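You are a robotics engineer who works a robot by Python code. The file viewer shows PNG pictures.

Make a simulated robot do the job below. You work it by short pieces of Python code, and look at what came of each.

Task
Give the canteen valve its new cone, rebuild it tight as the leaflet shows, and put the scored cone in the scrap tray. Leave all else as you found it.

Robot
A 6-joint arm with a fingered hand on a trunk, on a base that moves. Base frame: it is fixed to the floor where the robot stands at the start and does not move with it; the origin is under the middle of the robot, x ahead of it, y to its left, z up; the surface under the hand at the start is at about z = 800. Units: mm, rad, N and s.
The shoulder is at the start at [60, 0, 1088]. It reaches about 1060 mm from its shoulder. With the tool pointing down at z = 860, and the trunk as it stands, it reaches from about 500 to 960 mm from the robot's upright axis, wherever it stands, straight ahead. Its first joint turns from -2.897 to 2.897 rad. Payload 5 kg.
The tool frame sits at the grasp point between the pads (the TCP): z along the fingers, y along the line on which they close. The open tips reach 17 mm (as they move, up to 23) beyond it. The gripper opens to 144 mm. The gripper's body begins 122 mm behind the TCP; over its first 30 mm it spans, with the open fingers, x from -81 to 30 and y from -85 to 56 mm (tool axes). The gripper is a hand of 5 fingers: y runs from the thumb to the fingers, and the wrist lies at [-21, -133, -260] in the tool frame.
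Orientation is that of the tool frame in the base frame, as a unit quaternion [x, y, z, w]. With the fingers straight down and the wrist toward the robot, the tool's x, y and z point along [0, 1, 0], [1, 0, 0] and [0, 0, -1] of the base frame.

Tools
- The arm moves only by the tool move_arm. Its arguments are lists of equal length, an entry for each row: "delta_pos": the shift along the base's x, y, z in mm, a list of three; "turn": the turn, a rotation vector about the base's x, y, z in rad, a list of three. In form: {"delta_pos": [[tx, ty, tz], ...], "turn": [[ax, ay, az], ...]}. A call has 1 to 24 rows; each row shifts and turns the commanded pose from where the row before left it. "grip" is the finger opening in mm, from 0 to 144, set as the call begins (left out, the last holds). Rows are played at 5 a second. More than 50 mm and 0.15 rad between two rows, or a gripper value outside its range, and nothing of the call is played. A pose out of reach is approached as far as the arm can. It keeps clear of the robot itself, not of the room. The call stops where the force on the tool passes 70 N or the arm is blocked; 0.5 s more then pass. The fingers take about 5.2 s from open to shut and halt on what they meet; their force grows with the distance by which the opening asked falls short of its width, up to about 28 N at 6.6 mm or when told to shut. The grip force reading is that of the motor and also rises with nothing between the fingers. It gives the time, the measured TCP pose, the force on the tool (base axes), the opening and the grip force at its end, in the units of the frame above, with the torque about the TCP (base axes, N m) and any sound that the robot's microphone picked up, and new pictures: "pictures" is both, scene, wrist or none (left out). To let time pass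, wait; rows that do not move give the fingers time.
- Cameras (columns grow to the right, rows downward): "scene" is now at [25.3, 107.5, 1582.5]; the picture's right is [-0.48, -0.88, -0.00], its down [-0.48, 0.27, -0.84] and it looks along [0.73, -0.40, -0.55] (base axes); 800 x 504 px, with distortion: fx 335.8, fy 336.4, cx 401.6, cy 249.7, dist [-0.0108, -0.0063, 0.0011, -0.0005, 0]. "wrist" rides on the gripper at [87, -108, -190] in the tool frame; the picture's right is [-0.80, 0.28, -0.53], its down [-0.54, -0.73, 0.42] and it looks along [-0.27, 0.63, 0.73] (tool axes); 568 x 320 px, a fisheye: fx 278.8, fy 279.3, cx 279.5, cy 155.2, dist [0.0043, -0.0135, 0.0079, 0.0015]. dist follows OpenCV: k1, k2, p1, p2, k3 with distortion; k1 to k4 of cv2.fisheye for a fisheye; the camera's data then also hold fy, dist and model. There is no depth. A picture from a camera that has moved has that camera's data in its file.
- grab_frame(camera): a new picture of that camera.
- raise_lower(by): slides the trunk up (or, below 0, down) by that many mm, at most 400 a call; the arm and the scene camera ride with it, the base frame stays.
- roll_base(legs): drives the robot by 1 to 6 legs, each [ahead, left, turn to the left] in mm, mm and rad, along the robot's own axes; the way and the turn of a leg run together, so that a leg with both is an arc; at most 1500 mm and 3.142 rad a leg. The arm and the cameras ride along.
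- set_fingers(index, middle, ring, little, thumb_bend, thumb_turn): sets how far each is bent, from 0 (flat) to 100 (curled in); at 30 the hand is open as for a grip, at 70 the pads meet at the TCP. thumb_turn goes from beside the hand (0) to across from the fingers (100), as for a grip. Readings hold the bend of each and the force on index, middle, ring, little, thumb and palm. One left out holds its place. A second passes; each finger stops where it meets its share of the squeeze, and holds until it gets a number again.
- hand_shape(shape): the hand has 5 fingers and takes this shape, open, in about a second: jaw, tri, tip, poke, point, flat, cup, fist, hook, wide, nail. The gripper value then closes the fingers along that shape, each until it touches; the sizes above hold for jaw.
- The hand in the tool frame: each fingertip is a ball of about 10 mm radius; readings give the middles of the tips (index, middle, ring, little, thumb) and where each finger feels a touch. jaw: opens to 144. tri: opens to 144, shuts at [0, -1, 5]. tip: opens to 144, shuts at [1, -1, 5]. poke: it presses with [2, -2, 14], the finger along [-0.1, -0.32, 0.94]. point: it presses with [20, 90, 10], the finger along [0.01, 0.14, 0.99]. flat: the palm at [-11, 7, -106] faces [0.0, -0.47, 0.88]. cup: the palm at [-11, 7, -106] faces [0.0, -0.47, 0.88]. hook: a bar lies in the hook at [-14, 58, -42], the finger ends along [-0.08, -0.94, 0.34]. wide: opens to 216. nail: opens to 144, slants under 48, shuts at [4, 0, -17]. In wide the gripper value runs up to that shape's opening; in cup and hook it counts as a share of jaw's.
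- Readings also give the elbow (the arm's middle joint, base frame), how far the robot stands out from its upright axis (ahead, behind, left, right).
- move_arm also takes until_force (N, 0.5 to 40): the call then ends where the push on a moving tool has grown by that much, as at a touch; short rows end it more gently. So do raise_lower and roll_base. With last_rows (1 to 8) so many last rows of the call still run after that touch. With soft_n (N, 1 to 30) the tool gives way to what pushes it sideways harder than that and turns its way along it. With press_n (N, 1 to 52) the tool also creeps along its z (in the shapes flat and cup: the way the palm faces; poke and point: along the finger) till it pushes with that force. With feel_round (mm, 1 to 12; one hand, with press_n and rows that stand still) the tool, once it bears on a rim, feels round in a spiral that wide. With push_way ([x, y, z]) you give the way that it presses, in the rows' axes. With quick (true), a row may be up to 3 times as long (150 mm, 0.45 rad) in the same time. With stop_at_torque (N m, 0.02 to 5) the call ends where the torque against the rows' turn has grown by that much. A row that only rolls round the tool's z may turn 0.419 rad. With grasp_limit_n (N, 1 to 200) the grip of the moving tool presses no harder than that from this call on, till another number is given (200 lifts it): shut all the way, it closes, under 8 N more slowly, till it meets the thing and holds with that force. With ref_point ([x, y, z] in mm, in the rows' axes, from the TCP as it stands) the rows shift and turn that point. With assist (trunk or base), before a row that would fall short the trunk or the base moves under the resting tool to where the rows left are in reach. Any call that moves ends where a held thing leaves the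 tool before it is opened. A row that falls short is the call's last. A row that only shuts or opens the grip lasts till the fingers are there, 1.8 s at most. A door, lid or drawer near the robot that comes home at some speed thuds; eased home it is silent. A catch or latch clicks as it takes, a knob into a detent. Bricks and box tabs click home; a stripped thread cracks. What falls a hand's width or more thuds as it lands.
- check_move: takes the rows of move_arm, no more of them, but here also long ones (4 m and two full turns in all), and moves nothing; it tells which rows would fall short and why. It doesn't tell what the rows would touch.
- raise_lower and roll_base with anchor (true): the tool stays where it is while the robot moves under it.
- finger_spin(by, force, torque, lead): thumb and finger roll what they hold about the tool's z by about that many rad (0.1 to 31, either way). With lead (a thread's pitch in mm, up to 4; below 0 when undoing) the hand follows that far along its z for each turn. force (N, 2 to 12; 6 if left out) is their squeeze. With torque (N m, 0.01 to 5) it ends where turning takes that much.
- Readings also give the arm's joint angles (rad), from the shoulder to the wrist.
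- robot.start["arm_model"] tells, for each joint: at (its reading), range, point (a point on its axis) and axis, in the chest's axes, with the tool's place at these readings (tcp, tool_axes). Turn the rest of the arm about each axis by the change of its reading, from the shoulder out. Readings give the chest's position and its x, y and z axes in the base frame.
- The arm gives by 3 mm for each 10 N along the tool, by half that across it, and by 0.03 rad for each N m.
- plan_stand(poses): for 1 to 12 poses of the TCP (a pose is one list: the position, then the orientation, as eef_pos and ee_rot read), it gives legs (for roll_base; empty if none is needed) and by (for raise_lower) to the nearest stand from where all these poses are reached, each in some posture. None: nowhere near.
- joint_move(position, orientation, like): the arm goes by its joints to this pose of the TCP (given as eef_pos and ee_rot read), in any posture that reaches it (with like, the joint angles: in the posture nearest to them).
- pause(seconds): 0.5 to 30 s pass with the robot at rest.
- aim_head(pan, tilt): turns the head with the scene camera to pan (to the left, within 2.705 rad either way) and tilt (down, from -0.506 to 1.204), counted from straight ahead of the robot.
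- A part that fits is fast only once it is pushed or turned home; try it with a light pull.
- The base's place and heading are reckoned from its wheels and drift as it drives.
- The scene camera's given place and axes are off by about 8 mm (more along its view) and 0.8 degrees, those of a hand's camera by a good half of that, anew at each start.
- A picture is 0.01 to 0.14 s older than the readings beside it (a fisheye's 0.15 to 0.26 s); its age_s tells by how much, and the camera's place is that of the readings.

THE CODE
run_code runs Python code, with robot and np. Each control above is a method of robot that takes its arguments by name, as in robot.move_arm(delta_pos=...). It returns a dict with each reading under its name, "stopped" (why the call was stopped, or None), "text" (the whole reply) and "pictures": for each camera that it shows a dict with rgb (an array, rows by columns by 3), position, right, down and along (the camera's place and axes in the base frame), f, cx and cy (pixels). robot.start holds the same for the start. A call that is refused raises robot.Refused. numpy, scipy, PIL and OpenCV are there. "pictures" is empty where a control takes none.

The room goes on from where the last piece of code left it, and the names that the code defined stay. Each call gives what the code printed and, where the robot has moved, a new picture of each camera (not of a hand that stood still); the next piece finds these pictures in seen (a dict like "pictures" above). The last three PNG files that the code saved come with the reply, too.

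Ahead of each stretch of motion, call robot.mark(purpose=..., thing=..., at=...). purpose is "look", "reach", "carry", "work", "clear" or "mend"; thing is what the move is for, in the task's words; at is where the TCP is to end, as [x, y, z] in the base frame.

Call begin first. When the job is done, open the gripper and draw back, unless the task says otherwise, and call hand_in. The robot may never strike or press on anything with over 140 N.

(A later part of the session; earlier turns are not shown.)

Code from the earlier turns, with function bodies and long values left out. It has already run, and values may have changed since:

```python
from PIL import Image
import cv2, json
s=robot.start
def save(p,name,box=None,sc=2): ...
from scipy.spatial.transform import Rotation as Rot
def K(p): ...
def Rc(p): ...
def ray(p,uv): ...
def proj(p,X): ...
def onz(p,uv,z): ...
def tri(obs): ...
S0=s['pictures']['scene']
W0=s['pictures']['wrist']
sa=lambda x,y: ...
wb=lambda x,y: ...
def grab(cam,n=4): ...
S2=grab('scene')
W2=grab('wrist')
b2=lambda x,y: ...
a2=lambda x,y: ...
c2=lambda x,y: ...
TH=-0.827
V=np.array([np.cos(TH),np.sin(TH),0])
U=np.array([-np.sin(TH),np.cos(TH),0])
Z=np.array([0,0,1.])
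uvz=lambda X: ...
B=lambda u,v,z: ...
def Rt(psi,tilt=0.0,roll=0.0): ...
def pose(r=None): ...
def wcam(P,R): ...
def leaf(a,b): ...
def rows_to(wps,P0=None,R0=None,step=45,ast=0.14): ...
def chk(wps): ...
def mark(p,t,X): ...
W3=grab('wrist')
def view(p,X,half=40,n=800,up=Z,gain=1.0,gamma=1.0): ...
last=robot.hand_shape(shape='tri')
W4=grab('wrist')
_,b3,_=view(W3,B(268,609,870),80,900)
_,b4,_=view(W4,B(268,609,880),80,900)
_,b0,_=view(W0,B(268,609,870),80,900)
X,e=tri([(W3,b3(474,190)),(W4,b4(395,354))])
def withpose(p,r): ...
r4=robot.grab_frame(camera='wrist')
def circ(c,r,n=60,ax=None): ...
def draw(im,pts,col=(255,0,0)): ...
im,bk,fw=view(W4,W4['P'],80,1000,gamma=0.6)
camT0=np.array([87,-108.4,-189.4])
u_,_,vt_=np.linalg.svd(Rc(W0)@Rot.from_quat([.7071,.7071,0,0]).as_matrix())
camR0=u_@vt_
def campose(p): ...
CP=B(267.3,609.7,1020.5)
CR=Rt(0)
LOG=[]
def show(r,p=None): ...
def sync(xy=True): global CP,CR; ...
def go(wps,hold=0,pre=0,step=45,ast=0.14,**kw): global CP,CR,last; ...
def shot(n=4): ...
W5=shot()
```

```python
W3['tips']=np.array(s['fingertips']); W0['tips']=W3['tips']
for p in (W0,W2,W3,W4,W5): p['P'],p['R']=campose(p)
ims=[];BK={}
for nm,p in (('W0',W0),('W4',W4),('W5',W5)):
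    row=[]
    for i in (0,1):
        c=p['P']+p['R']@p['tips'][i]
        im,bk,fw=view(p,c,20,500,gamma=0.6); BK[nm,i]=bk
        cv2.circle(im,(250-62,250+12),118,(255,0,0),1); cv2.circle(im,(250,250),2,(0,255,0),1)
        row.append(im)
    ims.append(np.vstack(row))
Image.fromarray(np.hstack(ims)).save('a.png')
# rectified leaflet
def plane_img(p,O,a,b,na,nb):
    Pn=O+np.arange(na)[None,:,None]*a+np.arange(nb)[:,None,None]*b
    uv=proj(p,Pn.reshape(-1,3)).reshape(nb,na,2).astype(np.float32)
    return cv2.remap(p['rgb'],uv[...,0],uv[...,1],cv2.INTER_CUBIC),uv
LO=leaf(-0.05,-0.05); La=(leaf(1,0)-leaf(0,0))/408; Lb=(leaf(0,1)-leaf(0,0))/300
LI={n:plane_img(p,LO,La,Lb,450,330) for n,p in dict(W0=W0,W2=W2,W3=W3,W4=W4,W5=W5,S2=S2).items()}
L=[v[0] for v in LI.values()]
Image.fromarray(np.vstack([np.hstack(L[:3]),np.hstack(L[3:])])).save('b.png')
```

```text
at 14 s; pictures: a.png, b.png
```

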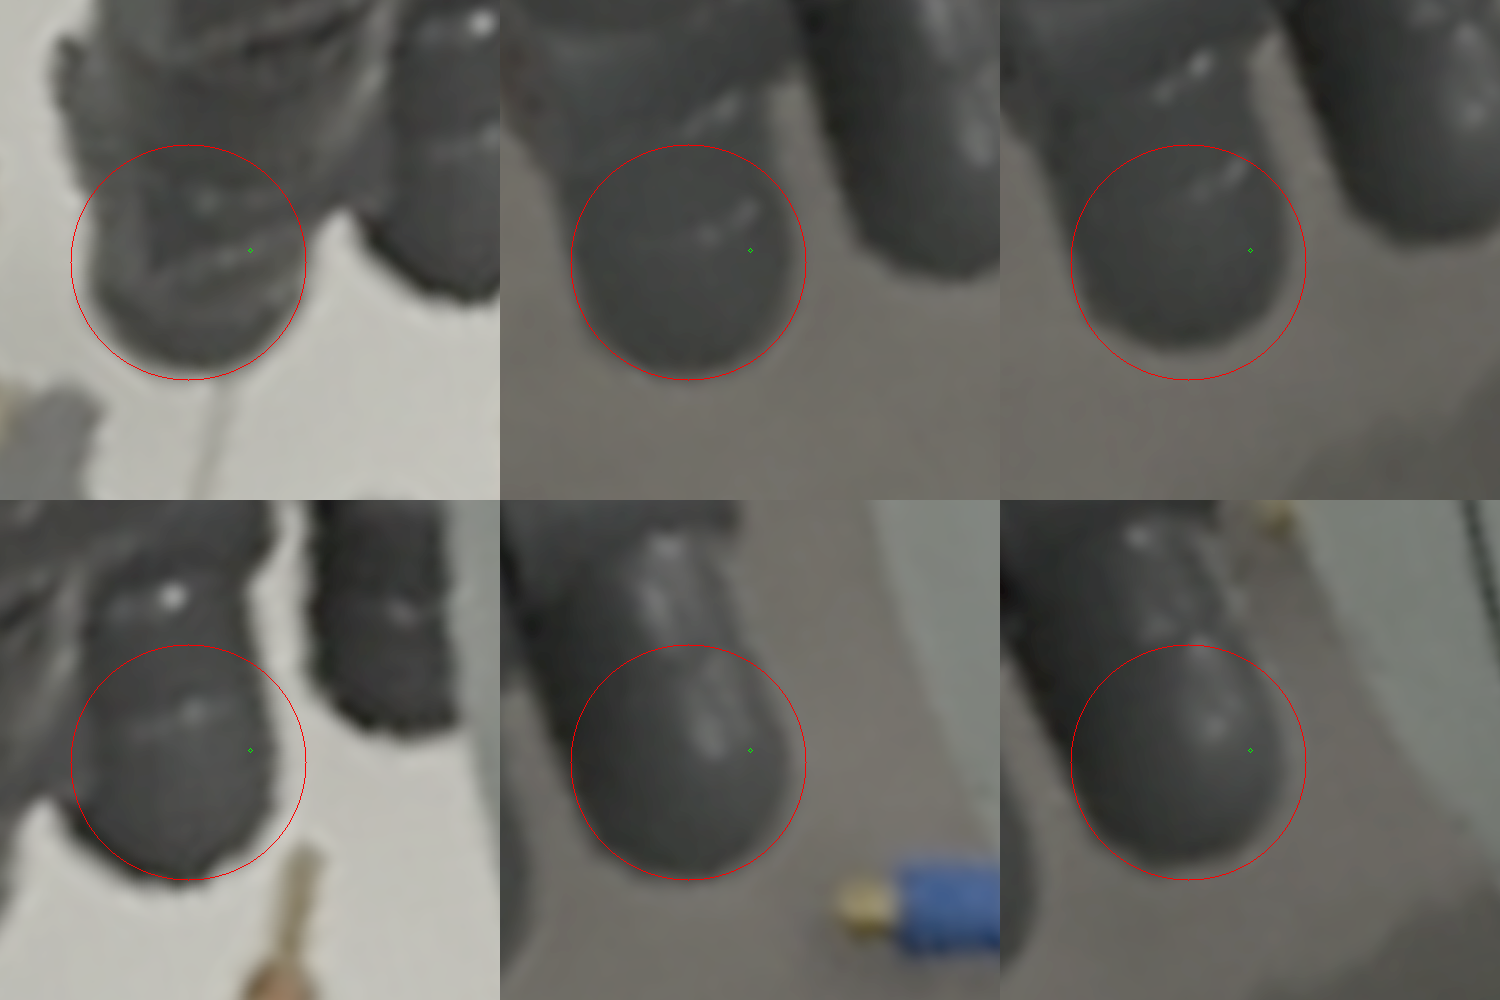

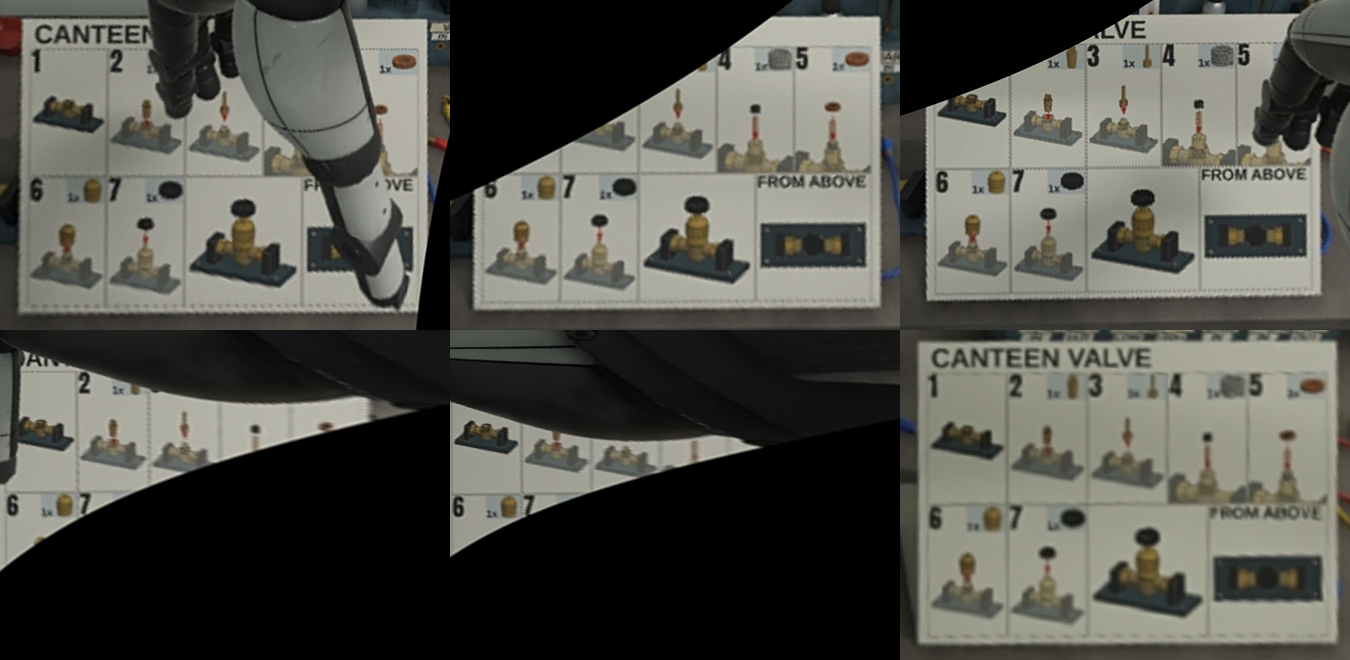

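```python
from scipy.optimize import least_squares
PIC=dict(W0=W0,W2=W2,W3=W3,W4=W4,W5=W5,S2=S2,S0=S0)
OBS={}
def add(f,n,uv): OBS.setdefault(f,{})[n]=np.array(uv,float)
g=lambda im:cv2.cvtColor(im,cv2.COLOR_RGB2GRAY).astype(np.float32)
ref=g(LI['S2'][0])
for k,(x,y) in enumerate([(42,188),(90,188),(114,188),(170,190),(66,108),(146,130),(226,135),(276,55),(330,57),(410,55),(147,223),(246,208),(366,250),(67,238),(307,107),(387,105),(116,55),(146,272),(250,262),(350,183)]):
    h=15; T=ref[y-h:y+h+1,x-h:x+h+1]
    add('L%d'%k,'S2',LI['S2'][1][y,x])
    for n in ('W0','W2','W3','W4','W5'):
        I=cv2.GaussianBlur(g(LI[n][0]),(0,0),1.2); I=cv2.copyMakeBorder(I,60,60,60,60,0)
        ox,oy={'W4':(-32,-10),'W5':(-38,-8)}.get(n,(0,0)); m=16
        res=cv2.matchTemplate(I[60+y+oy-h-m:60+y+oy+h+m+1,60+x+ox-h-m:60+x+ox+h+m+1],T,cv2.TM_CCOEFF_NORMED)
        j,i=np.unravel_index(res.argmax(),res.shape)
        if res.max()>0.93 and 0<i<2*m and 0<j<2*m:
            dx=.5*(res[j,i-1]-res[j,i+1])/(res[j,i-1]-2*res[j,i]+res[j,i+1]); dy=.5*(res[j-1,i]-res[j+1,i])/(res[j-1,i]-2*res[j,i]+res[j+1,i])
            add('L%d'%k,n,proj(PIC[n],LO+(x+ox+i-m+dx)*La+(y+oy+j-m+dy)*Lb))
_,b5,_=view(W5,B(268,609,870),80,1000); _,h4,_=view(W4,B(480,768,820),80,1000); _,h5,_=view(W5,B(480,768,820),80,1000)
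f25=lambda x,y:(x/2.5-.3,y/2.5-.3)
for f,o in dict(
 knob=dict(W3=b3(474,190),W4=b4(395,354),W5=b5(433,340),W0=b0(430,202),S2=b2(823,572)),
 s_bl=dict(W4=b4(42,707),W5=b5(44,788),S2=b2(636,727)),
 s_fl=dict(W4=f25(367,583),W5=f25(383,561),W0=b0(112,518),S2=b2(645,840),S0=sa(305,565)),
 s_fr=dict(W4=b4(742,456),W5=b5(816,505),S2=b2(1041,787),S0=sa(454,602)),
 h1=dict(W4=h4(153,412),W5=h5(160,432),S2=b2(148,538),S0=sa(203,414)),
 h2=dict(W4=h4(822,672),W5=h5(829,670),S2=b2(451,503),W0=b0(640,100)),
 hole=dict(W4=h4(629,535),W5=h5(633,535),S2=b2(357,485),W0=wb(731,84),S0=sa(272,416)),
 tang=dict(W4=h4(318,304),W5=h5(326,300)),
 corner=dict(W4=f25(440,17),S2=b2(95,110),W0=wb(888,64),S0=sa(260,283)),
 lfoot=dict(W4=b4(530,45),S2=b2(1083,558)),
).items():
    for n,uv in o.items(): add(f,n,uv)
TIP=[('W0',0,BK['W0',0](197,262)),('W0',1,BK['W0',1](170,278)),('W4',0,BK['W4',0](185,265)),('W4',1,BK['W4',1](182,268)),('W5',0,BK['W5',0](180,243)),('W5',1,BK['W5',1](177,255))]
def cam_from(P,R,c,base=W2):
    p={k:base[k] for k in ('f','fy','cx','cy','dist','model')}
    p['position']=P+R@(camT0+c[:3]); A=camR0@Rot.from_rotvec(c[3:6]).as_matrix().T@R.T
    p['right'],p['down'],p['along']=A; return p
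def BA(tipw=0.5,extra=None,verbose=True):
    F=[f for f in OBS if len(OBS[f])>=2]; N=list(PIC)
    X0=np.array([tri([(PIC[n],uv) for n,uv in OBS[f].items()])[0] for f in F])
    def cams(x):
        c=x[:6]; out={}
        for i,n in enumerate(N):
            e=x[6+6*i:12+6*i]; p=PIC[n]; dR=Rot.from_rotvec(e[3:]).as_matrix()
            if n[0]=='W': q=cam_from(p['P']+e[:3],dR@p['R'],c)
            else:
                q=dict(p); q['position']=p['position']+e[:3]; q['right'],q['down'],q['along']=Rc(p)@dR.T
            q['rgb']=p['rgb']; out[n]=q
        return out
    idx={n:[i for i,f in enumerate(F) if n in OBS[f]] for n in N}
    def res(x):
        C=cams(x); X=x[6+6*len(N):].reshape(-1,3); r=[x[:3]/3.,x[3:6]/0.006]
        for i,n in enumerate(N):
            e=x[6+6*i:12+6*i]
            sg=[8,8,8,.012,.012,.012] if n[0]=='S' else ([5,5,.7,.002,.002,.01] if n=='W0' else [.5,.5,.5,.0015,.0015,.0015])
            r.append(e/np.array(sg))
            if idx[n]: r.append((proj(C[n],X[idx[n]]).reshape(-1,2)-np.array([OBS[F[j]][n] for j in idx[n]])).ravel()/0.35)
        for n,i,uv in TIP:
            p=PIC[n]; r.append((proj(cam_from(p['P'],p['R'],x[:6]),p['P']+p['R']@p['tips'][i])-uv)*tipw)
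        if extra: r.append(extra(dict(zip(F,X)),x[:6]))
        return np.concatenate(r)
    x0=np.r_[np.zeros(6+6*len(N)),X0.ravel()]
    sol=least_squares(res,x0,loss='soft_l1',f_scale=2,x_scale='jac')
    cov=np.linalg.inv(sol.jac.T@sol.jac); sd=np.sqrt(np.diag(cov))
    X=sol.x[6+6*len(N):].reshape(-1,3)
    if verbose:
        print('cal',sol.x[:6],'sd',sd[:6],'rms',np.sqrt(np.mean(sol.fun**2)))
        for j,f in enumerate(F):
            if f[0]!='L': print(' ',f,np.round(uvz(X[j]),1),np.round(sd[6+6*len(N)+3*j:][:3],1))
        print(' tips',[np.round(proj(cam_from(PIC[n]['P'],PIC[n]['R'],sol.x[:6]),PIC[n]['P']+PIC[n]['R']@PIC[n]['tips'][i])-uv,1) for n,i,uv in TIP])
    return sol.x[:6],dict(zip(F,X)),cams(sol.x)
print({f:list(o) for f,o in OBS.items() if f[0]=='L'})
_=BA(0.0)
CAL,PT,CC=BA(0.7)
```

```text
{'L0': ['S2', 'W0', 'W3', 'W4', 'W5'], 'L1': ['S2', 'W0', 'W2', 'W3', 'W4'], 'L2': ['S2', 'W0', 'W2', 'W3'], 'L3': ['S2', 'W0', 'W2', 'W3', 'W4', 'W5'], 'L4': ['S2', 'W0', 'W4', 'W5'], 'L5': ['S2', 'W0', 'W3', 'W4'], 'L6': ['S2', 'W0', 'W2', 'W3', 'W4', 'W5'], 'L7': ['S2', 'W3'], 'L8': ['S2', 'W2', 'W3'], 'L9': ['S2', 'W0', 'W2'], 'L10': ['S2', 'W0', 'W2', 'W3', 'W4'], 'L11': ['S2', 'W0', 'W2', 'W3'], 'L12': ['S2', 'W2', 'W3'], 'L13': ['S2', 'W0', 'W2', 'W3', 'W4', 'W5'], 'L14': ['S2', 'W2', 'W3'], 'L15': ['S2', 'W2'], 'L16': ['S2', 'W0'], 'L17': ['S2', 'W0', 'W2', 'W3'], 'L18': ['S2', 'W0', 'W2', 'W3'], 'L19': ['S2', 'W2', 'W3']}
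cal [-4.848 -4.57  -1.499  0.001 -0.004 -0.006] sd [3.013 2.921 2.913 0.003 0.002 0.002] rms 4.172313006522589
  knob [269.7 610.8 920.7] [3.  3.2 3.2]
  s_bl [345.  636.  807.6] [3.2 3.4 4.7]
  s_fl [344.1 585.4 806.9] [3.  3.2 3.5]
  s_fr [194.1 589.  806.3] [3.  3.3 3.7]
  h1 [546.1 770.1 795.5] [4.8 3.5 5.2]
  h2 [420.3 770.2 797.8] [3.5 3.5 4.2]
  hole [455.7 770.  814.4] [3.7 3.4 4.2]
  tang [510.9 770.2 842.8] [7.  3.8 7.6]
  corner [ 600.8 1067.1  790.4] [6.3 4.3 5.5]
  lfoot [157.5 705.8 793.9] [3.1 4.  4.5]
 tips [array([ 0.2, -2. ]), array([ 1.9, -0.7]), array([ 0.9, -1.6]), array([ 0.7, -1.2]), array([-0.5, -0.3]), array([-0.2, -0.3])]
cal [-4.315 -4.558 -2.85   0.    -0.004 -0.006] sd [1.144 2.006 2.183 0.003 0.002 0.002] rms 4.17311485088117
  knob [270.2 610.9 922.1] [0.9 2.2 2.6]
  s_bl [345.5 636.2 809. ] [1.4 2.4 4.4]
  s_fl [344.6 585.6 808.4] [1.1 2.1 3. ]
  s_fr [194.6 589.2 807.7] [1.  2.4 3.2]
  h1 [546.6 770.2 797. ] [3.8 2.5 4.9]
  h2 [420.7 770.2 799.3] [2.  2.5 3.6]
  hole [456.1 770.1 816. ] [2.2 2.5 3.7]
  tang [511.4 770.3 844.3] [6.4 2.9 7.3]
  corner [ 601.2 1067.   792.2] [5.5 3.5 5.1]
  lfoot [158.  706.  795.4] [1.2 3.2 4.1]
 tips [array([-0.2, -1. ]), array([1.4, 0.2]), array([ 0.5, -0.6]), array([ 0.2, -0.2]), array([-0.9,  0.7]), array([-0.7,  0.6])]
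at 14 s; pictures: none, as the robot has not moved
```

```python
def prune(th=2.0):
    for f in list(PT):
        for n in list(OBS[f]):
            e=np.linalg.norm(proj(CC[n],PT[f])-OBS[f][n])
            if e>th: print('drop',f,n,round(e,1)); del OBS[f][n]
prune()
ex=lambda P,c:np.array([(P['h1'][2]-P['h2'][2])/.3,(P['s_bl'][2]-P['s_fl'][2])/.3,(P['s_fr'][2]-P['s_fl'][2])/.3,(P['corner'][2]-P['lfoot'][2])/2,*((P['s_bl']+P['s_fr'])/2-P['knob'])[:2]/1.0])
CAL,PT,CC=BA(1.0,ex)
def shot(n=4):
    p=grab('wrist',n); P,R=campose(p); q=cam_from(P,R,CAL); q.update(rgb=p['rgb'],P=P,R=R,tips=np.array(last['fingertips']),read=pose()); return q
def overlay(p,X,circles,half=60,n=800,gamma=0.7,lines=()):
    im,bk,fw=view(p,X,half,n,gamma=gamma)
    for c in circles: draw(im,fw(circ(*c)))
    for l in lines: draw(im,fw(np.array(l)),(0,255,0))
    return im
kc=PT['knob'].copy(); A=lambda z:np.array([kc[0],kc[1],z])
cs=[(A(kc[2]),18.5),(A(kc[2]-14),18.5),(A(882),19),(A(848),18)]
Image.fromarray(np.hstack([overlay(CC[n],A(880),cs,n=600) for n in ('W3','W4','W5')])).save('a.png')
```

```text
drop L3 W4 8.9
drop L3 W5 5.8
drop L10 W4 7.7
drop L13 W4 5.5
drop L13 W5 19.9
cal [-3.148 -3.773 -2.623  0.001 -0.006 -0.001] sd [1.05  1.826 2.051 0.002 0.002 0.002] rms 0.47663914763006965
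  knob [269.5 612.3 919.6] [0.8 2.  2.4]
  s_bl [345.2 637.5 806.3] [1.  2.1 2.6]
  s_fl [344.5 586.6 806.3] [0.9 2.  2.6]
  s_fr [194.  589.1 806.3] [0.9 2.1 2.6]
  h1 [545.6 771.5 796.4] [2.1 2.2 3.1]
  h2 [420.2 772.7 796.4] [1.7 2.3 3.1]
  hole [455.7 772.4 813.6] [2.  2.3 3.3]
  tang [511.1 772.7 842.3] [6.3 2.8 7.3]
  corner [ 598.8 1067.8  791.7] [4.1 2.9 3.7]
  lfoot [156.2 707.  792.6] [1.1 2.8 3.6]
 tips [array([-0.3, -1. ]), array([1.4, 0.2]), array([ 0.5, -0.6]), array([ 0.2, -0.2]), array([-0.9,  0.8]), array([-0.6,  0.7])]
at 14 s; pictures: a.png
```

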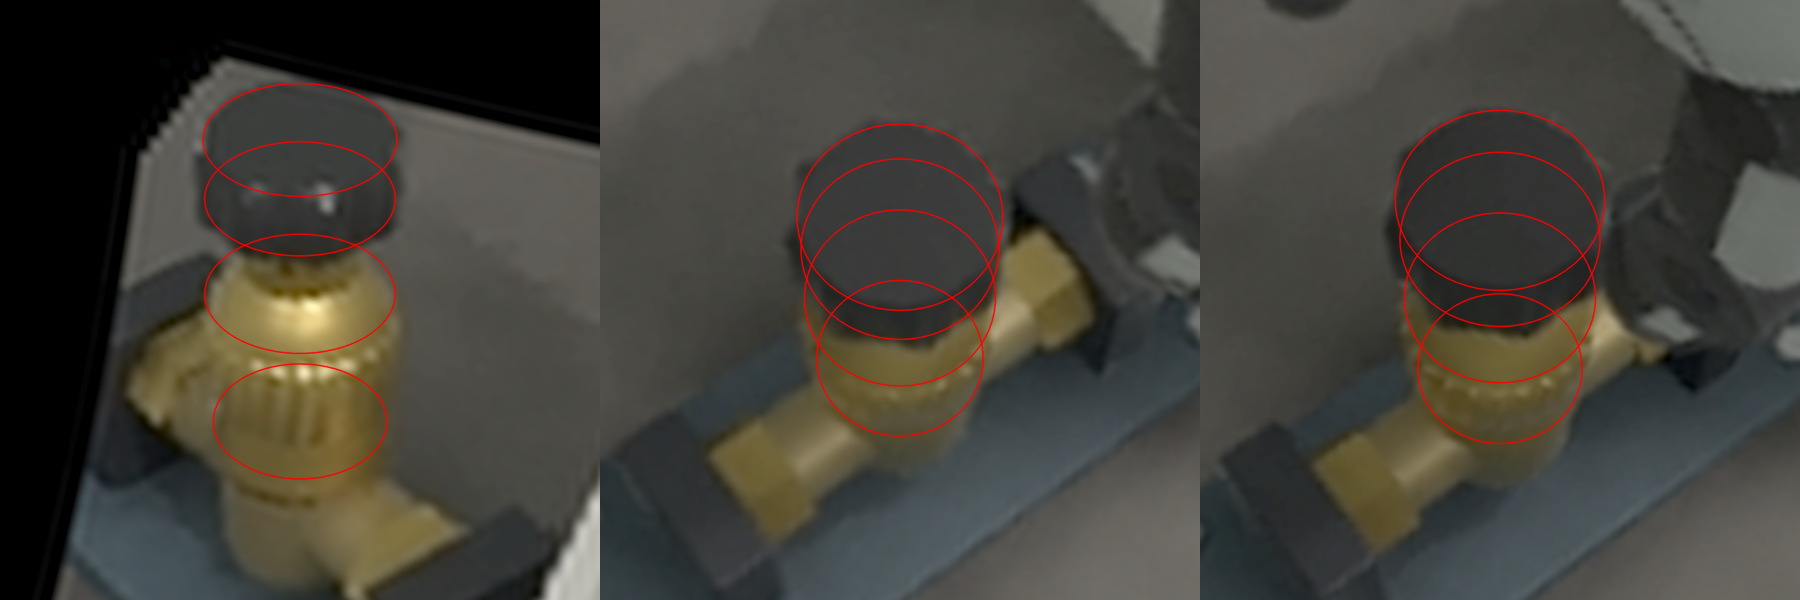

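```python
RD=lambda psi:Rt(psi,0.005)
mark('reach','knob',B(270.5,610.3,917))
go([(B(270.5,610.3,917),RD(0))],step=15,grip=56)
W6=shot()
go([],hold=8,grip=20,grasp_limit_n=18)
print(last['fingertips'],last['text'])
W7=shot()
Image.fromarray(np.hstack([overlay(p,A(900),cs[:2],n=800) for p in (W6,W7)])).save('a.png')
```

```text
t 14.7 cmd [270.5 610.3 917. ] 0.000 | read [272.1 612.4 917.8] 0.001 [-0.001  0.002] | cam [269.6 611.4 917.2] 0.000 [-0.003  0.002]
   F [-0.9 -0.1  0.5] T [ 0.01 -0.01  0.  ] w 56.3 gf 0.1 ff [0.0, 0.1, 0.0, 0.1, 0.1, 0.0] stop: None
    ["joints allow a turn about the tool's z of: [3.491, 0.0]"]
t 17.0 cmd [270.5 610.3 917. ] 0.000 | read [269.2 610.1 917.6] -0.003 [-0.004 -0.001] | cam [270.  609.6 917.6] -0.000 [-0.004 -0.001]
   F [-0.7 -5.6  0.3] T [0.02 0.03 0.01] w 32.4 gf 18.2 ff [7.0, 3.9, 0.0, 0.0, 16.0, 0.0] stop: None
    ['mean force: [-2.31, 2.11, 0.2]', 'touch: [[11.1, 18.0, 4.1], [-7.9, 16.1, 1.4], -, -, [0.1, -18.2, 4.4]]', "joints allow a turn about the tool's z of: [3.491, 0.0]"]
[[11.4, 26.2, 5.3], [-13.3, 22.6, 4.2], [-36.1, -8.0, -93.5], [-53.5, -8.3, -99.9], [-0.8, -27.1, 4.4]] clock: 17.0
eef_pos: [611.2, -266.7, 917.6]
ee_rot: [0.932, 0.362, -0.002, 0.0]
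contact_force: [-4.3, 3.7, 0.3]
mean force: [-2.31, 2.11, 0.2]
wrist_torque: [0.03, -0.01, 0.01]
width: 32.4
gripper_force: 18.2
shape: tri
bend: [61.0, 64.0, 100.0, 100.0, 61.0, 100.0]
finger forces: [7.0, 3.9, 0.0, 0.0, 16.0, 0.0]
fingertips: [[11.4, 26.2, 5.3], [-13.3, 22.6, 4.2], [-36.1, -8.0, -93.5], [-53.5, -8.3, -99.9], [-0.8, -27.1, 4.4]]
touch: [[11.1, 18.0, 4.1], [-7.9, 16.1, 1.4], -, -, [0.1, -18.2, 4.4]]
joint angles: [-0.243, 0.051, 0.0, 2.302, -0.819, 0.251, 0.88]
elbow: [241.0, -6.7, 1439.3]
joints allow a turn about the tool's z of: [3.491, 0.0]
trunk travel left (down, up): [-497.0, 93.0]
robot x, y, heading: [152.4, 67.2, -0.823]
stands out: [638.0, 319.0, 319.0, 319.0]
chest position: [150.6, 68.3, 1086.5]
chest axes: [[0.6787, -0.7344, -0.0003], [0.7344, 0.6787, -0.0006], [0.0007, 0.0002, 1.0]]
head pan, tilt: [-0.15, 0.799]
at 17 s; pictures: scene, wrist, a.png
```

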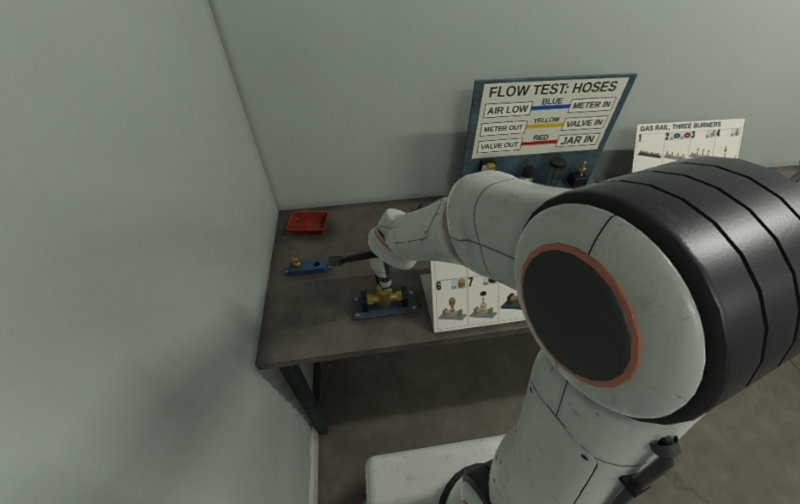

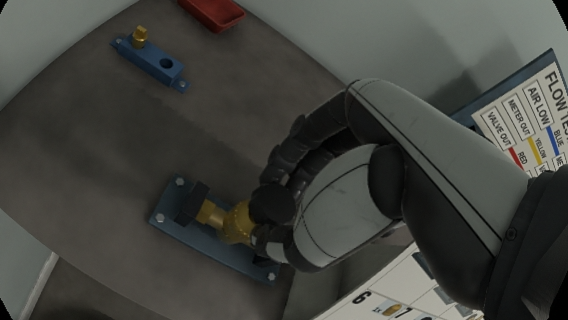

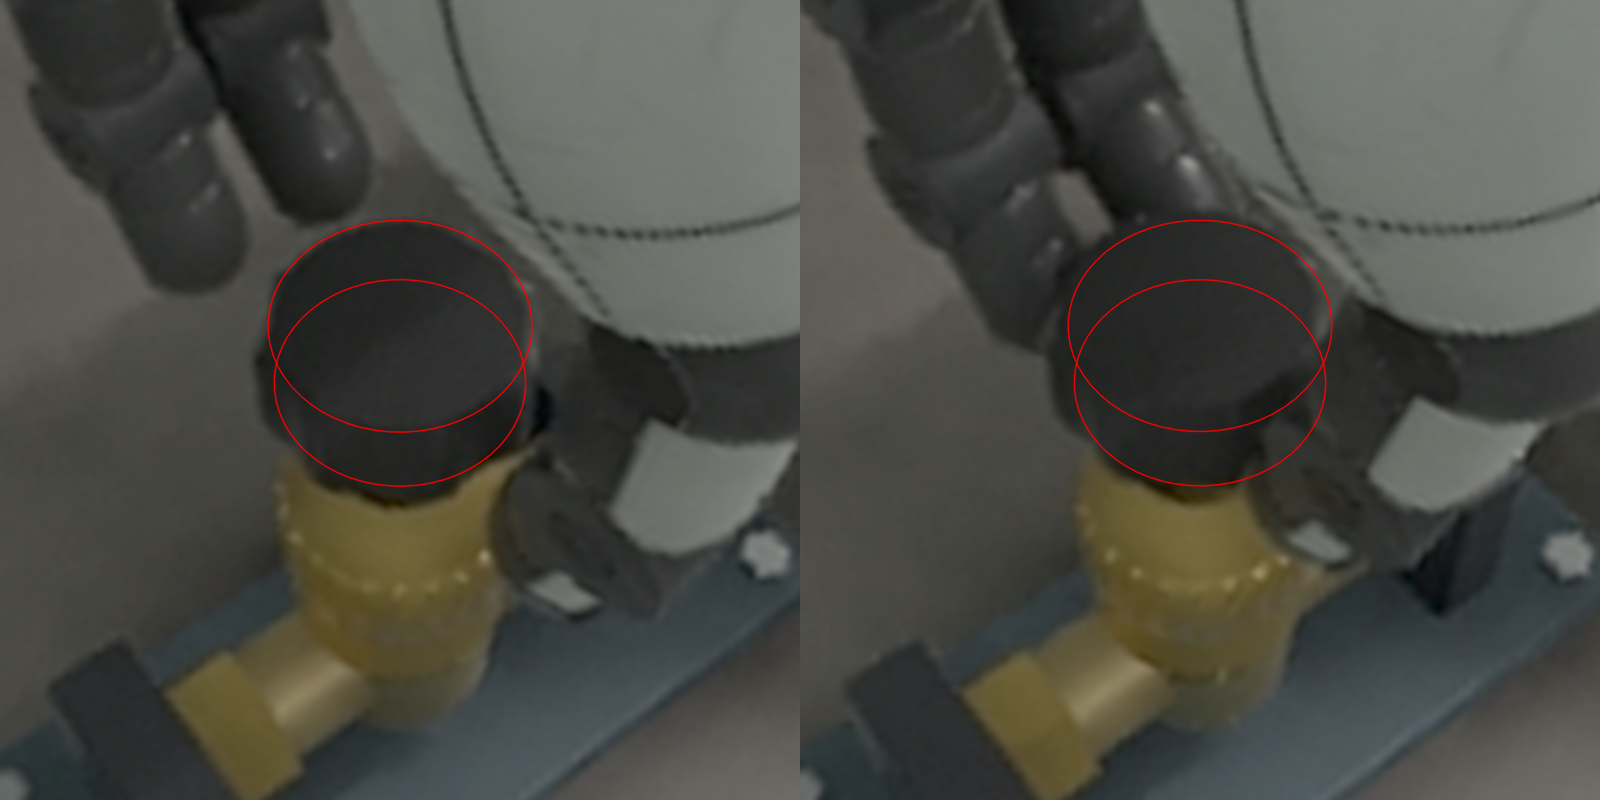

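```python
AM=s['arm_model']; q0=np.array(AM['at']); AP=np.array(AM['point']); AX=np.array(AM['axis'])
def fk(q,r=None,full=False):
    r=r or last
    R=np.eye(3); t=np.zeros(3); pts=[]
    for i in range(7):
        pts.append(R@AP[i]+t)
        if i==2: continue
        Ri=Rot.from_rotvec(AX[i]/np.linalg.norm(AX[i])*(q[i]-q0[i])).as_matrix()
        t=t+R@(AP[i]-Ri@AP[i]); R=R@Ri
    C=np.array(r['chest axes']).T; c=np.array(r['chest position'])
    P=C@(R@np.array(AM['tcp'])+t)+c; Rr=C@R@np.array(AM['tool_axes']).T
    return (P,Rr,[C@p+c for p in pts]) if full else (P,Rr)
def ik(P,R,q):
    def f(x):
        p,r=fk(np.insert(x,2,0)); return np.r_[p-P,300*Rot.from_matrix(r@R.T).as_rotvec()]
    so=least_squares(f,np.delete(q,2)); return np.insert(so.x,2,0),np.abs(so.fun).max()
q=np.array(last['joint angles']); print(uvz(fk(q)[0]))
for psi in (0.15,0,-0.15,-0.3,-0.5):
    qq=q.copy()
    for z in (1000,960,917,885,850):
        qq,e=ik(B(270,610,z),Rt(psi),qq); print(psi,z,qq,round(e,1),[np.round(uvz(p)) for p in fk(qq,full=True)[2][5:]])
for X in [(456,772,850),(511,772,840),(400,640,805),(340,760,830)]:
    print(X,ik(B(*X),Rt(0),q)[0])
```

```text
[269.773 609.418 915.861]
0.15 1000 [-0.187 -0.092  0.     2.216 -0.172  0.431 -0.019] 0.0 [array([ 229.,  481., 1260.]), array([ 235.,  523., 1204.])]
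0.15 960 [-0.187 -0.031  0.     2.263 -0.164  0.306  0.04 ] 0.0 [array([ 229.,  481., 1220.]), array([ 235.,  523., 1164.])]
0.15 917 [-0.188  0.05   0.     2.3   -0.2    0.17   0.145] 0.0 [array([ 229.,  481., 1177.]), array([ 235.,  523., 1121.])]
0.15 885 [-0.188  0.12   0.     2.319 -0.402  0.071  0.399] 0.0 [array([ 229.,  481., 1145.]), array([ 235.,  523., 1089.])]
0.15 850 [-0.188  0.204  0.     2.331  0.547 -0.052 -0.488] 0.0 [array([ 229.,  481., 1110.]), array([ 235.,  523., 1054.])]
0 1000 [-0.241 -0.093  0.     2.217 -0.489  0.476  0.416] 0.0 [array([ 249.,  477., 1260.]), array([ 249.,  519., 1204.])]
0 960 [-0.241 -0.032  0.     2.264 -0.579  0.361  0.573] 0.0 [array([ 249.,  477., 1220.]), array([ 249.,  519., 1164.])]
0 917 [-0.241  0.049  0.     2.301 -0.805  0.248  0.866] 0.0 [array([ 249.,  477., 1177.]), array([ 249.,  519., 1121.])]
0 885 [-0.241  0.119  0.     2.32  -1.166  0.186  1.264] 0.0 [array([ 249.,  477., 1145.]), array([ 249.,  519., 1089.])]
0 850 [-0.241  0.203  0.     2.331 -1.785  0.17   1.898] 0.0 [array([ 249.,  477., 1110.]), array([ 249.,  519., 1054.])]
-0.15 1000 [-0.294 -0.083  0.     2.206 -0.725  0.569  0.744] 0.0 [array([ 269.,  475., 1260.]), array([ 263.,  517., 1204.])]
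-0.15 960 [-0.294 -0.022  0.     2.253 -0.835  0.469  0.921] 0.0 [array([ 269.,  475., 1220.]), array([ 263.,  517., 1164.])]
-0.15 917 [-0.294  0.059  0.     2.29  -1.039  0.376  1.188] 0.0 [array([ 269.,  475., 1177.]), array([ 263.,  517., 1121.])]
-0.15 885 [-0.294  0.128  0.     2.309 -1.272  0.327  1.459] 0.0 [array([ 269.,  475., 1145.]), array([ 263.,  517., 1089.])]
-0.15 850 [-0.294  0.211  0.     2.32  -1.6    0.303  1.812] 0.0 [array([ 269.,  475., 1110.]), array([ 263.,  517., 1054.])]
-0.3 1000 [-0.343 -0.062  0.     2.184 -0.878  0.69   0.974] 0.0 [array([ 289.,  476., 1260.]), array([ 277.,  517., 1204.])]
-0.3 960 [-0.343 -0.001  0.     2.23  -0.972  0.599  1.137] 0.0 [array([ 289.,  476., 1220.]), array([ 277.,  517., 1164.])]
-0.3 917 [-0.343  0.078  0.     2.267 -1.125  0.515  1.357] 0.0 [array([ 289.,  476., 1177.]), array([ 277.,  517., 1121.])]
-0.3 885 [-0.343  0.146  0.     2.286 -1.282  0.468  1.555] 0.0 [array([ 289.,  476., 1145.]), array([ 277.,  517., 1089.])]
-0.3 850 [-0.343  0.228  0.     2.297 -1.491  0.436  1.798] 0.0 [array([ 289.,  476., 1110.]), array([ 277.,  517., 1054.])]
-0.5 1000 [-0.398 -0.019  0.     2.139 -0.996  0.866  1.182] 0.0 [array([ 315.,  483., 1260.]), array([ 295.,  520., 1204.])]
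-0.5 960 [-0.398  0.039  0.     2.184 -1.061  0.781  1.322] 0.0 [array([ 315.,  483., 1220.]), array([ 295.,  520., 1164.])]
-0.5 917 [-0.399  0.116  0.     2.22  -1.159  0.701  1.495] 0.0 [array([ 315.,  483., 1177.]), array([ 295.,  520., 1121.])]
-0.5 885 [-0.399  0.181  0.     2.238 -1.255  0.651  1.639] 0.0 [array([ 315.,  483., 1145.]), array([ 295.,  520., 1089.])]
-0.5 850 [-0.399  0.26   0.     2.249 -1.38   0.608  1.81 ] 0.0 [array([ 315.,  483., 1110.]), array([ 295.,  520., 1054.])]
(456, 772, 850) [-0.481  0.674  0.     1.577 -0.896  0.475  1.009]
(511, 772, 840) [-0.56   0.757  0.     1.46  -0.911  0.553  1.036]
(400, 640, 805) [-0.508  0.462  0.     2.093 -1.646  0.344  1.893]
(340, 760, 830) [-0.3    0.584  0.     1.796 -0.987  0.261  1.088]
at 17 s; pictures: none, as the robot has not moved
```

```python
mark('work','knob (pull off)',B(270.3,609,945))
go([(B(270.3,609.0,918),RD(0)),(B(270.3,609.0,945),RD(0))],step=3,until_force=18)
print(last['fingertips'])
W8=shot()
Image.fromarray(np.hstack([overlay(p,A(905),cs[:2],n=800) for p in (W7,W8)])).save('a.png')
```

```text
t 19.6 cmd [270.3 609.  945. ] -0.000 | read [269.6 610.2 945. ] -0.003 [-0.003  0.001] | cam [268.8 610.6 943.8] -0.002 [-0.002  0.002]
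   F [-0.3 -1.  -0.3] T [0.02 0.03 0.02] w 31.7 gf 12.8 ff [6.9, 2.8, 0.0, 0.1, 10.2, 0.0] stop: None
    ['touch: [[12.0, 19.4, 5.1], [-7.4, 17.2, 2.7], -, -, [0.8, -17.2, 3.7]]', "joints allow a turn about the tool's z of: [3.665, 0.0]", 'heard: pop']
[[11.7, 26.7, 6.2], [-12.8, 24.0, 4.9], [-36.0, -6.0, -92.8], [-53.1, -7.8, -100.4], [0.3, -27.1, 3.9]]
at 20 s; pictures: scene, wrist, a.png
```

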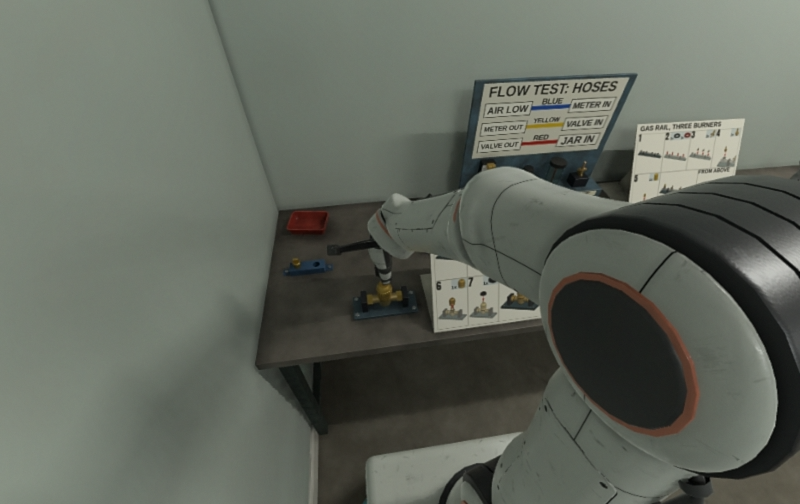

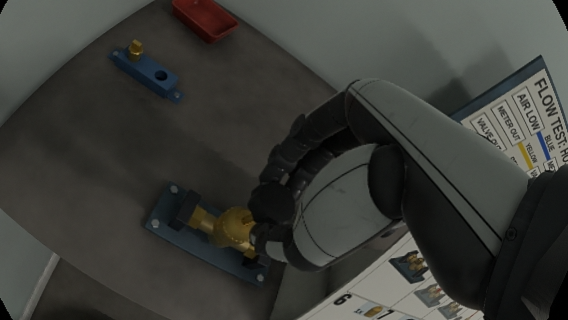

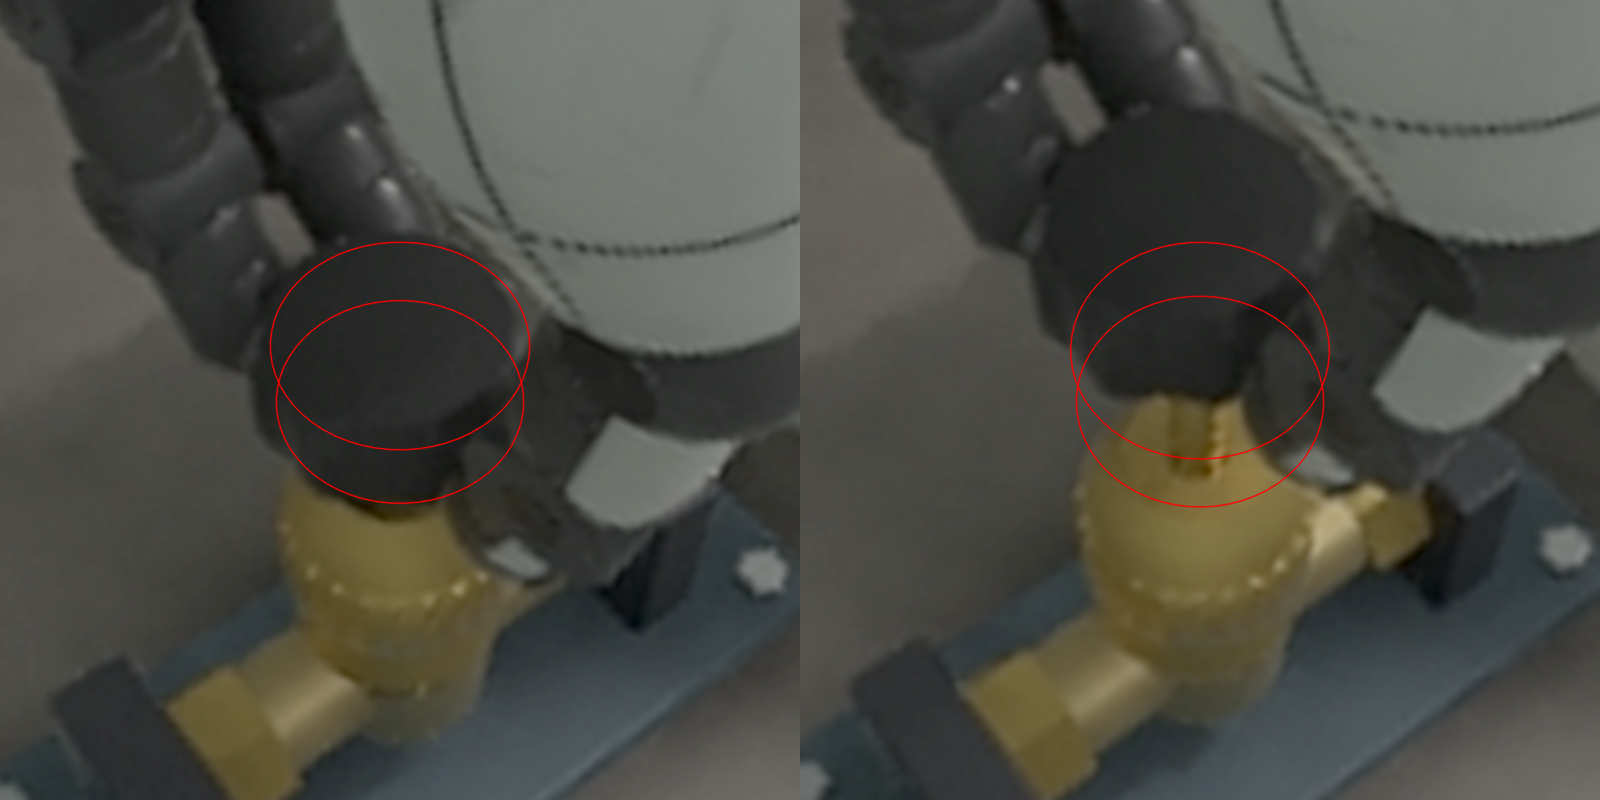

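```python
KNOB_CMD=(270.3,609.0,917.0)
mark('carry','knob',B(410,630,809))
go([(B(300,612,948),RD(0)),(B(395,627,885),RD(0)),(B(410,630,850),RD(0)),(B(410,630,822),RD(0))],step=35)
W9=shot()
go([(B(410,630,802),RD(0))],step=2,until_force=3)
W10=shot(); print(last['fingertips'])
Image.fromarray(np.hstack([overlay(p,B(410,630,805),[],n=800) for p in (W9,W10)])).save('a.png')
```

```text
t 21.7 cmd [410. 630. 822.] -0.000 | read [410.4 630.3 820.9] -0.001 [0. 0.] | cam [409.8 630.3 821. ] 0.001 [-0.002 -0.001]
   F [-0.  -0.7 -0.2] T [-0.03  0.02 -0.03] w 32.5 gf 12.3 ff [7.6, 4.4, 0.0, 0.0, 11.9, 0.0] stop: None
    ['touch: [[12.0, 18.8, 5.3], [-7.1, 18.1, 2.9], -, -, [0.2, -17.4, 4.0]]', "joints allow a turn about the tool's z of: [3.316, -0.175]"]
t 23.1 cmd [410. 630. 802.] -0.000 | read [409.1 632.2 817. ] -0.001 [0. 0.] | cam [408.2 632.  815.4] 0.000 [-0.003 -0.001]
   F [-0.2  0.1  0.9] T [ 0.03 -0.    0.02] w 33.5 gf 15.5 ff [8.5, 5.2, 0.1, 0.1, 15.6, 0.1] stop: stopped in row 5: the force on the tool changed by as much as was asked; the commanded pose now lies on the row's line, as far along as the tool got
    ['touch: [[12.5, 18.8, 5.3], [-5.8, 16.2, 2.5], -, -, [0.8, -19.2, 4.8]]', "joints allow a turn about the tool's z of: [3.316, -0.175]", "stopped in row 5: the force on the tool changed by as much as was asked; the commanded pose now lies on the row's line, as far along as the tool got"]
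[[13.1, 26.3, 4.8], [-12.0, 23.1, 5.7], [-34.8, -5.1, -92.9], [-53.1, -7.8, -100.4], [0.1, -26.3, 2.7]]
at 23 s; pictures: scene, wrist, a.png
```

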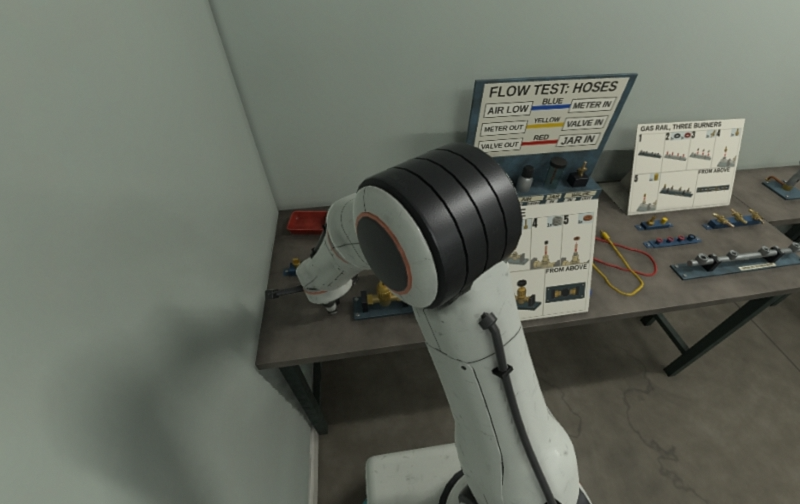

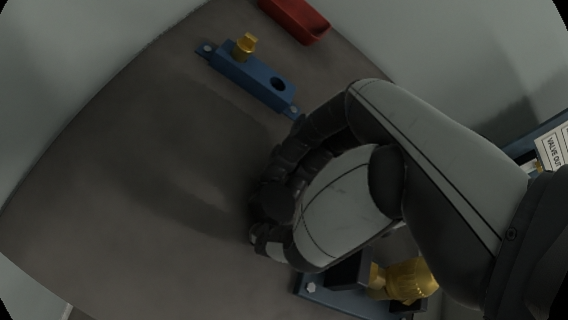

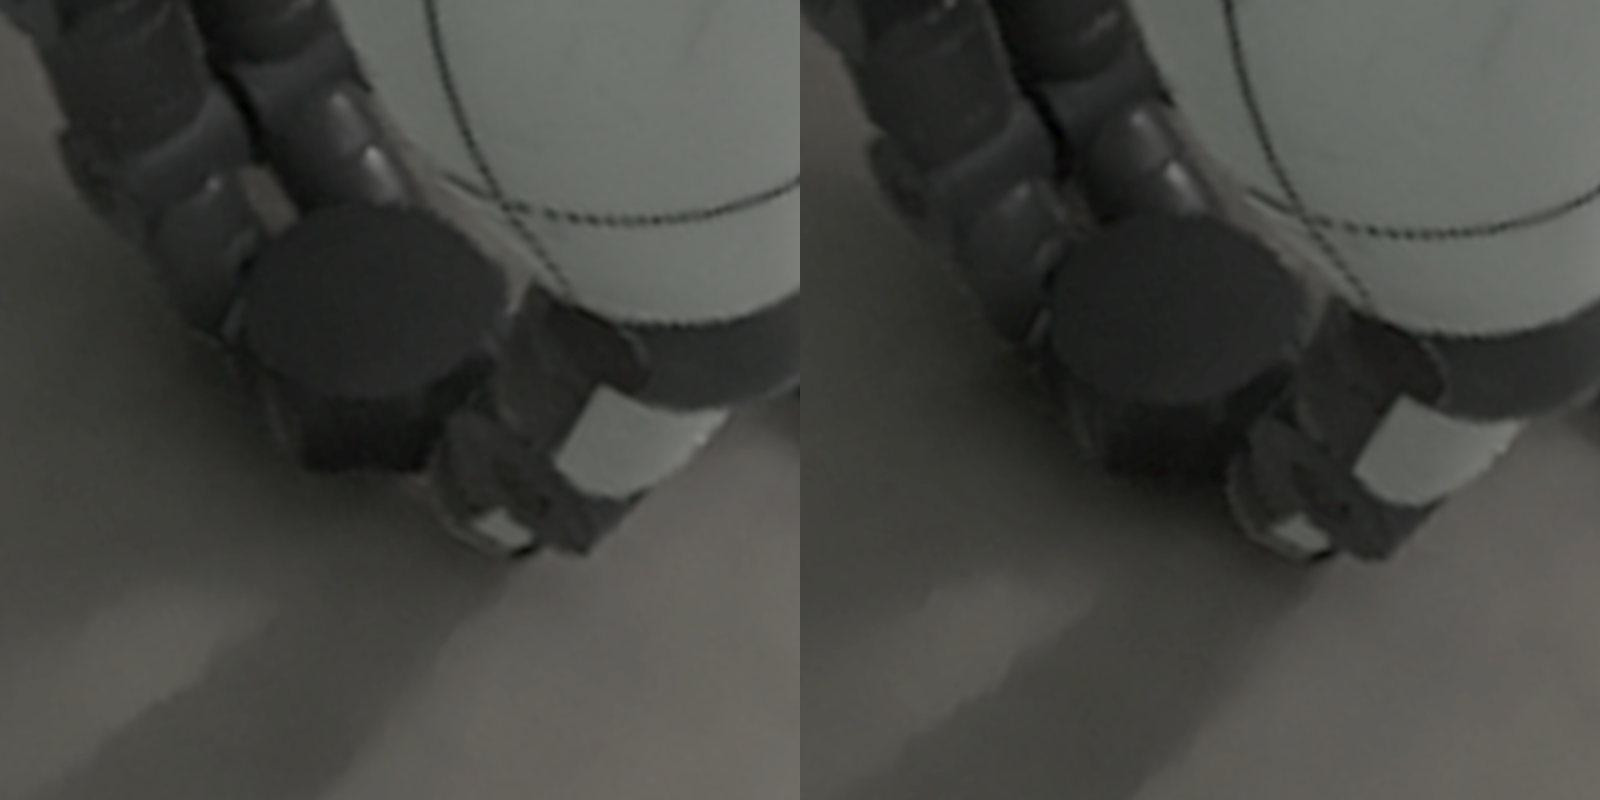

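```python
sync(False)
KNOB_PARK=uvz(CP).copy()
mark('clear','knob',B(410,630,860))
go([(CP+Z*0.7,RD(0))],hold=3,grip=48)
W11=shot()
go([(B(410,630,830),RD(0),8),(B(405,628,880),RD(0),30)])
W12=shot()
Image.fromarray(np.hstack([overlay(p,B(409,631,808),[(B(409,631,816),18.5),(B(409,631,800),18.5)],n=800) for p in (W11,W12)])).save('a.png')
Image.fromarray(np.hstack([overlay(p,A(880),cs,n=800) for p in (W11,W12)])).save('b.png')
save(W12,'c.png',None,2.5)
```

```text
t 25.8 cmd [410.  630.  816.9] -0.000 | read [411.  630.7 819.3] -0.001 [-0.001  0.002] | cam [409.2 630.7 819.6] -0.002 [-0.005  0.002]
   F [ 0.3 -0.4  0.1] T [-0.01  0.01  0.04] w 49.4 gf 0.0 ff [0.1, 0.0, 0.1, 0.0, 0.0, 0.0] stop: None
    ['mean force: [-0.07, 0.02, 0.23]', "joints allow a turn about the tool's z of: [3.316, -0.175]"]
t 27.1 cmd [405. 628. 880.] -0.000 | read [406.4 627.6 881.8] -0.001 [-0.003  0.001] | cam [403.8 628.6 880. ] 0.000 [-0.003  0.003]
   F [-0.6  0.2 -1. ] T [0.   0.   0.01] w 49.4 gf 0.1 ff [0.0, 0.0, 0.1, 0.1, 0.0, 0.1] stop: None
    ["joints allow a turn about the tool's z of: [3.316, -0.175]"]
at 27 s; pictures: scene, wrist, a.png, b.png, c.png
```

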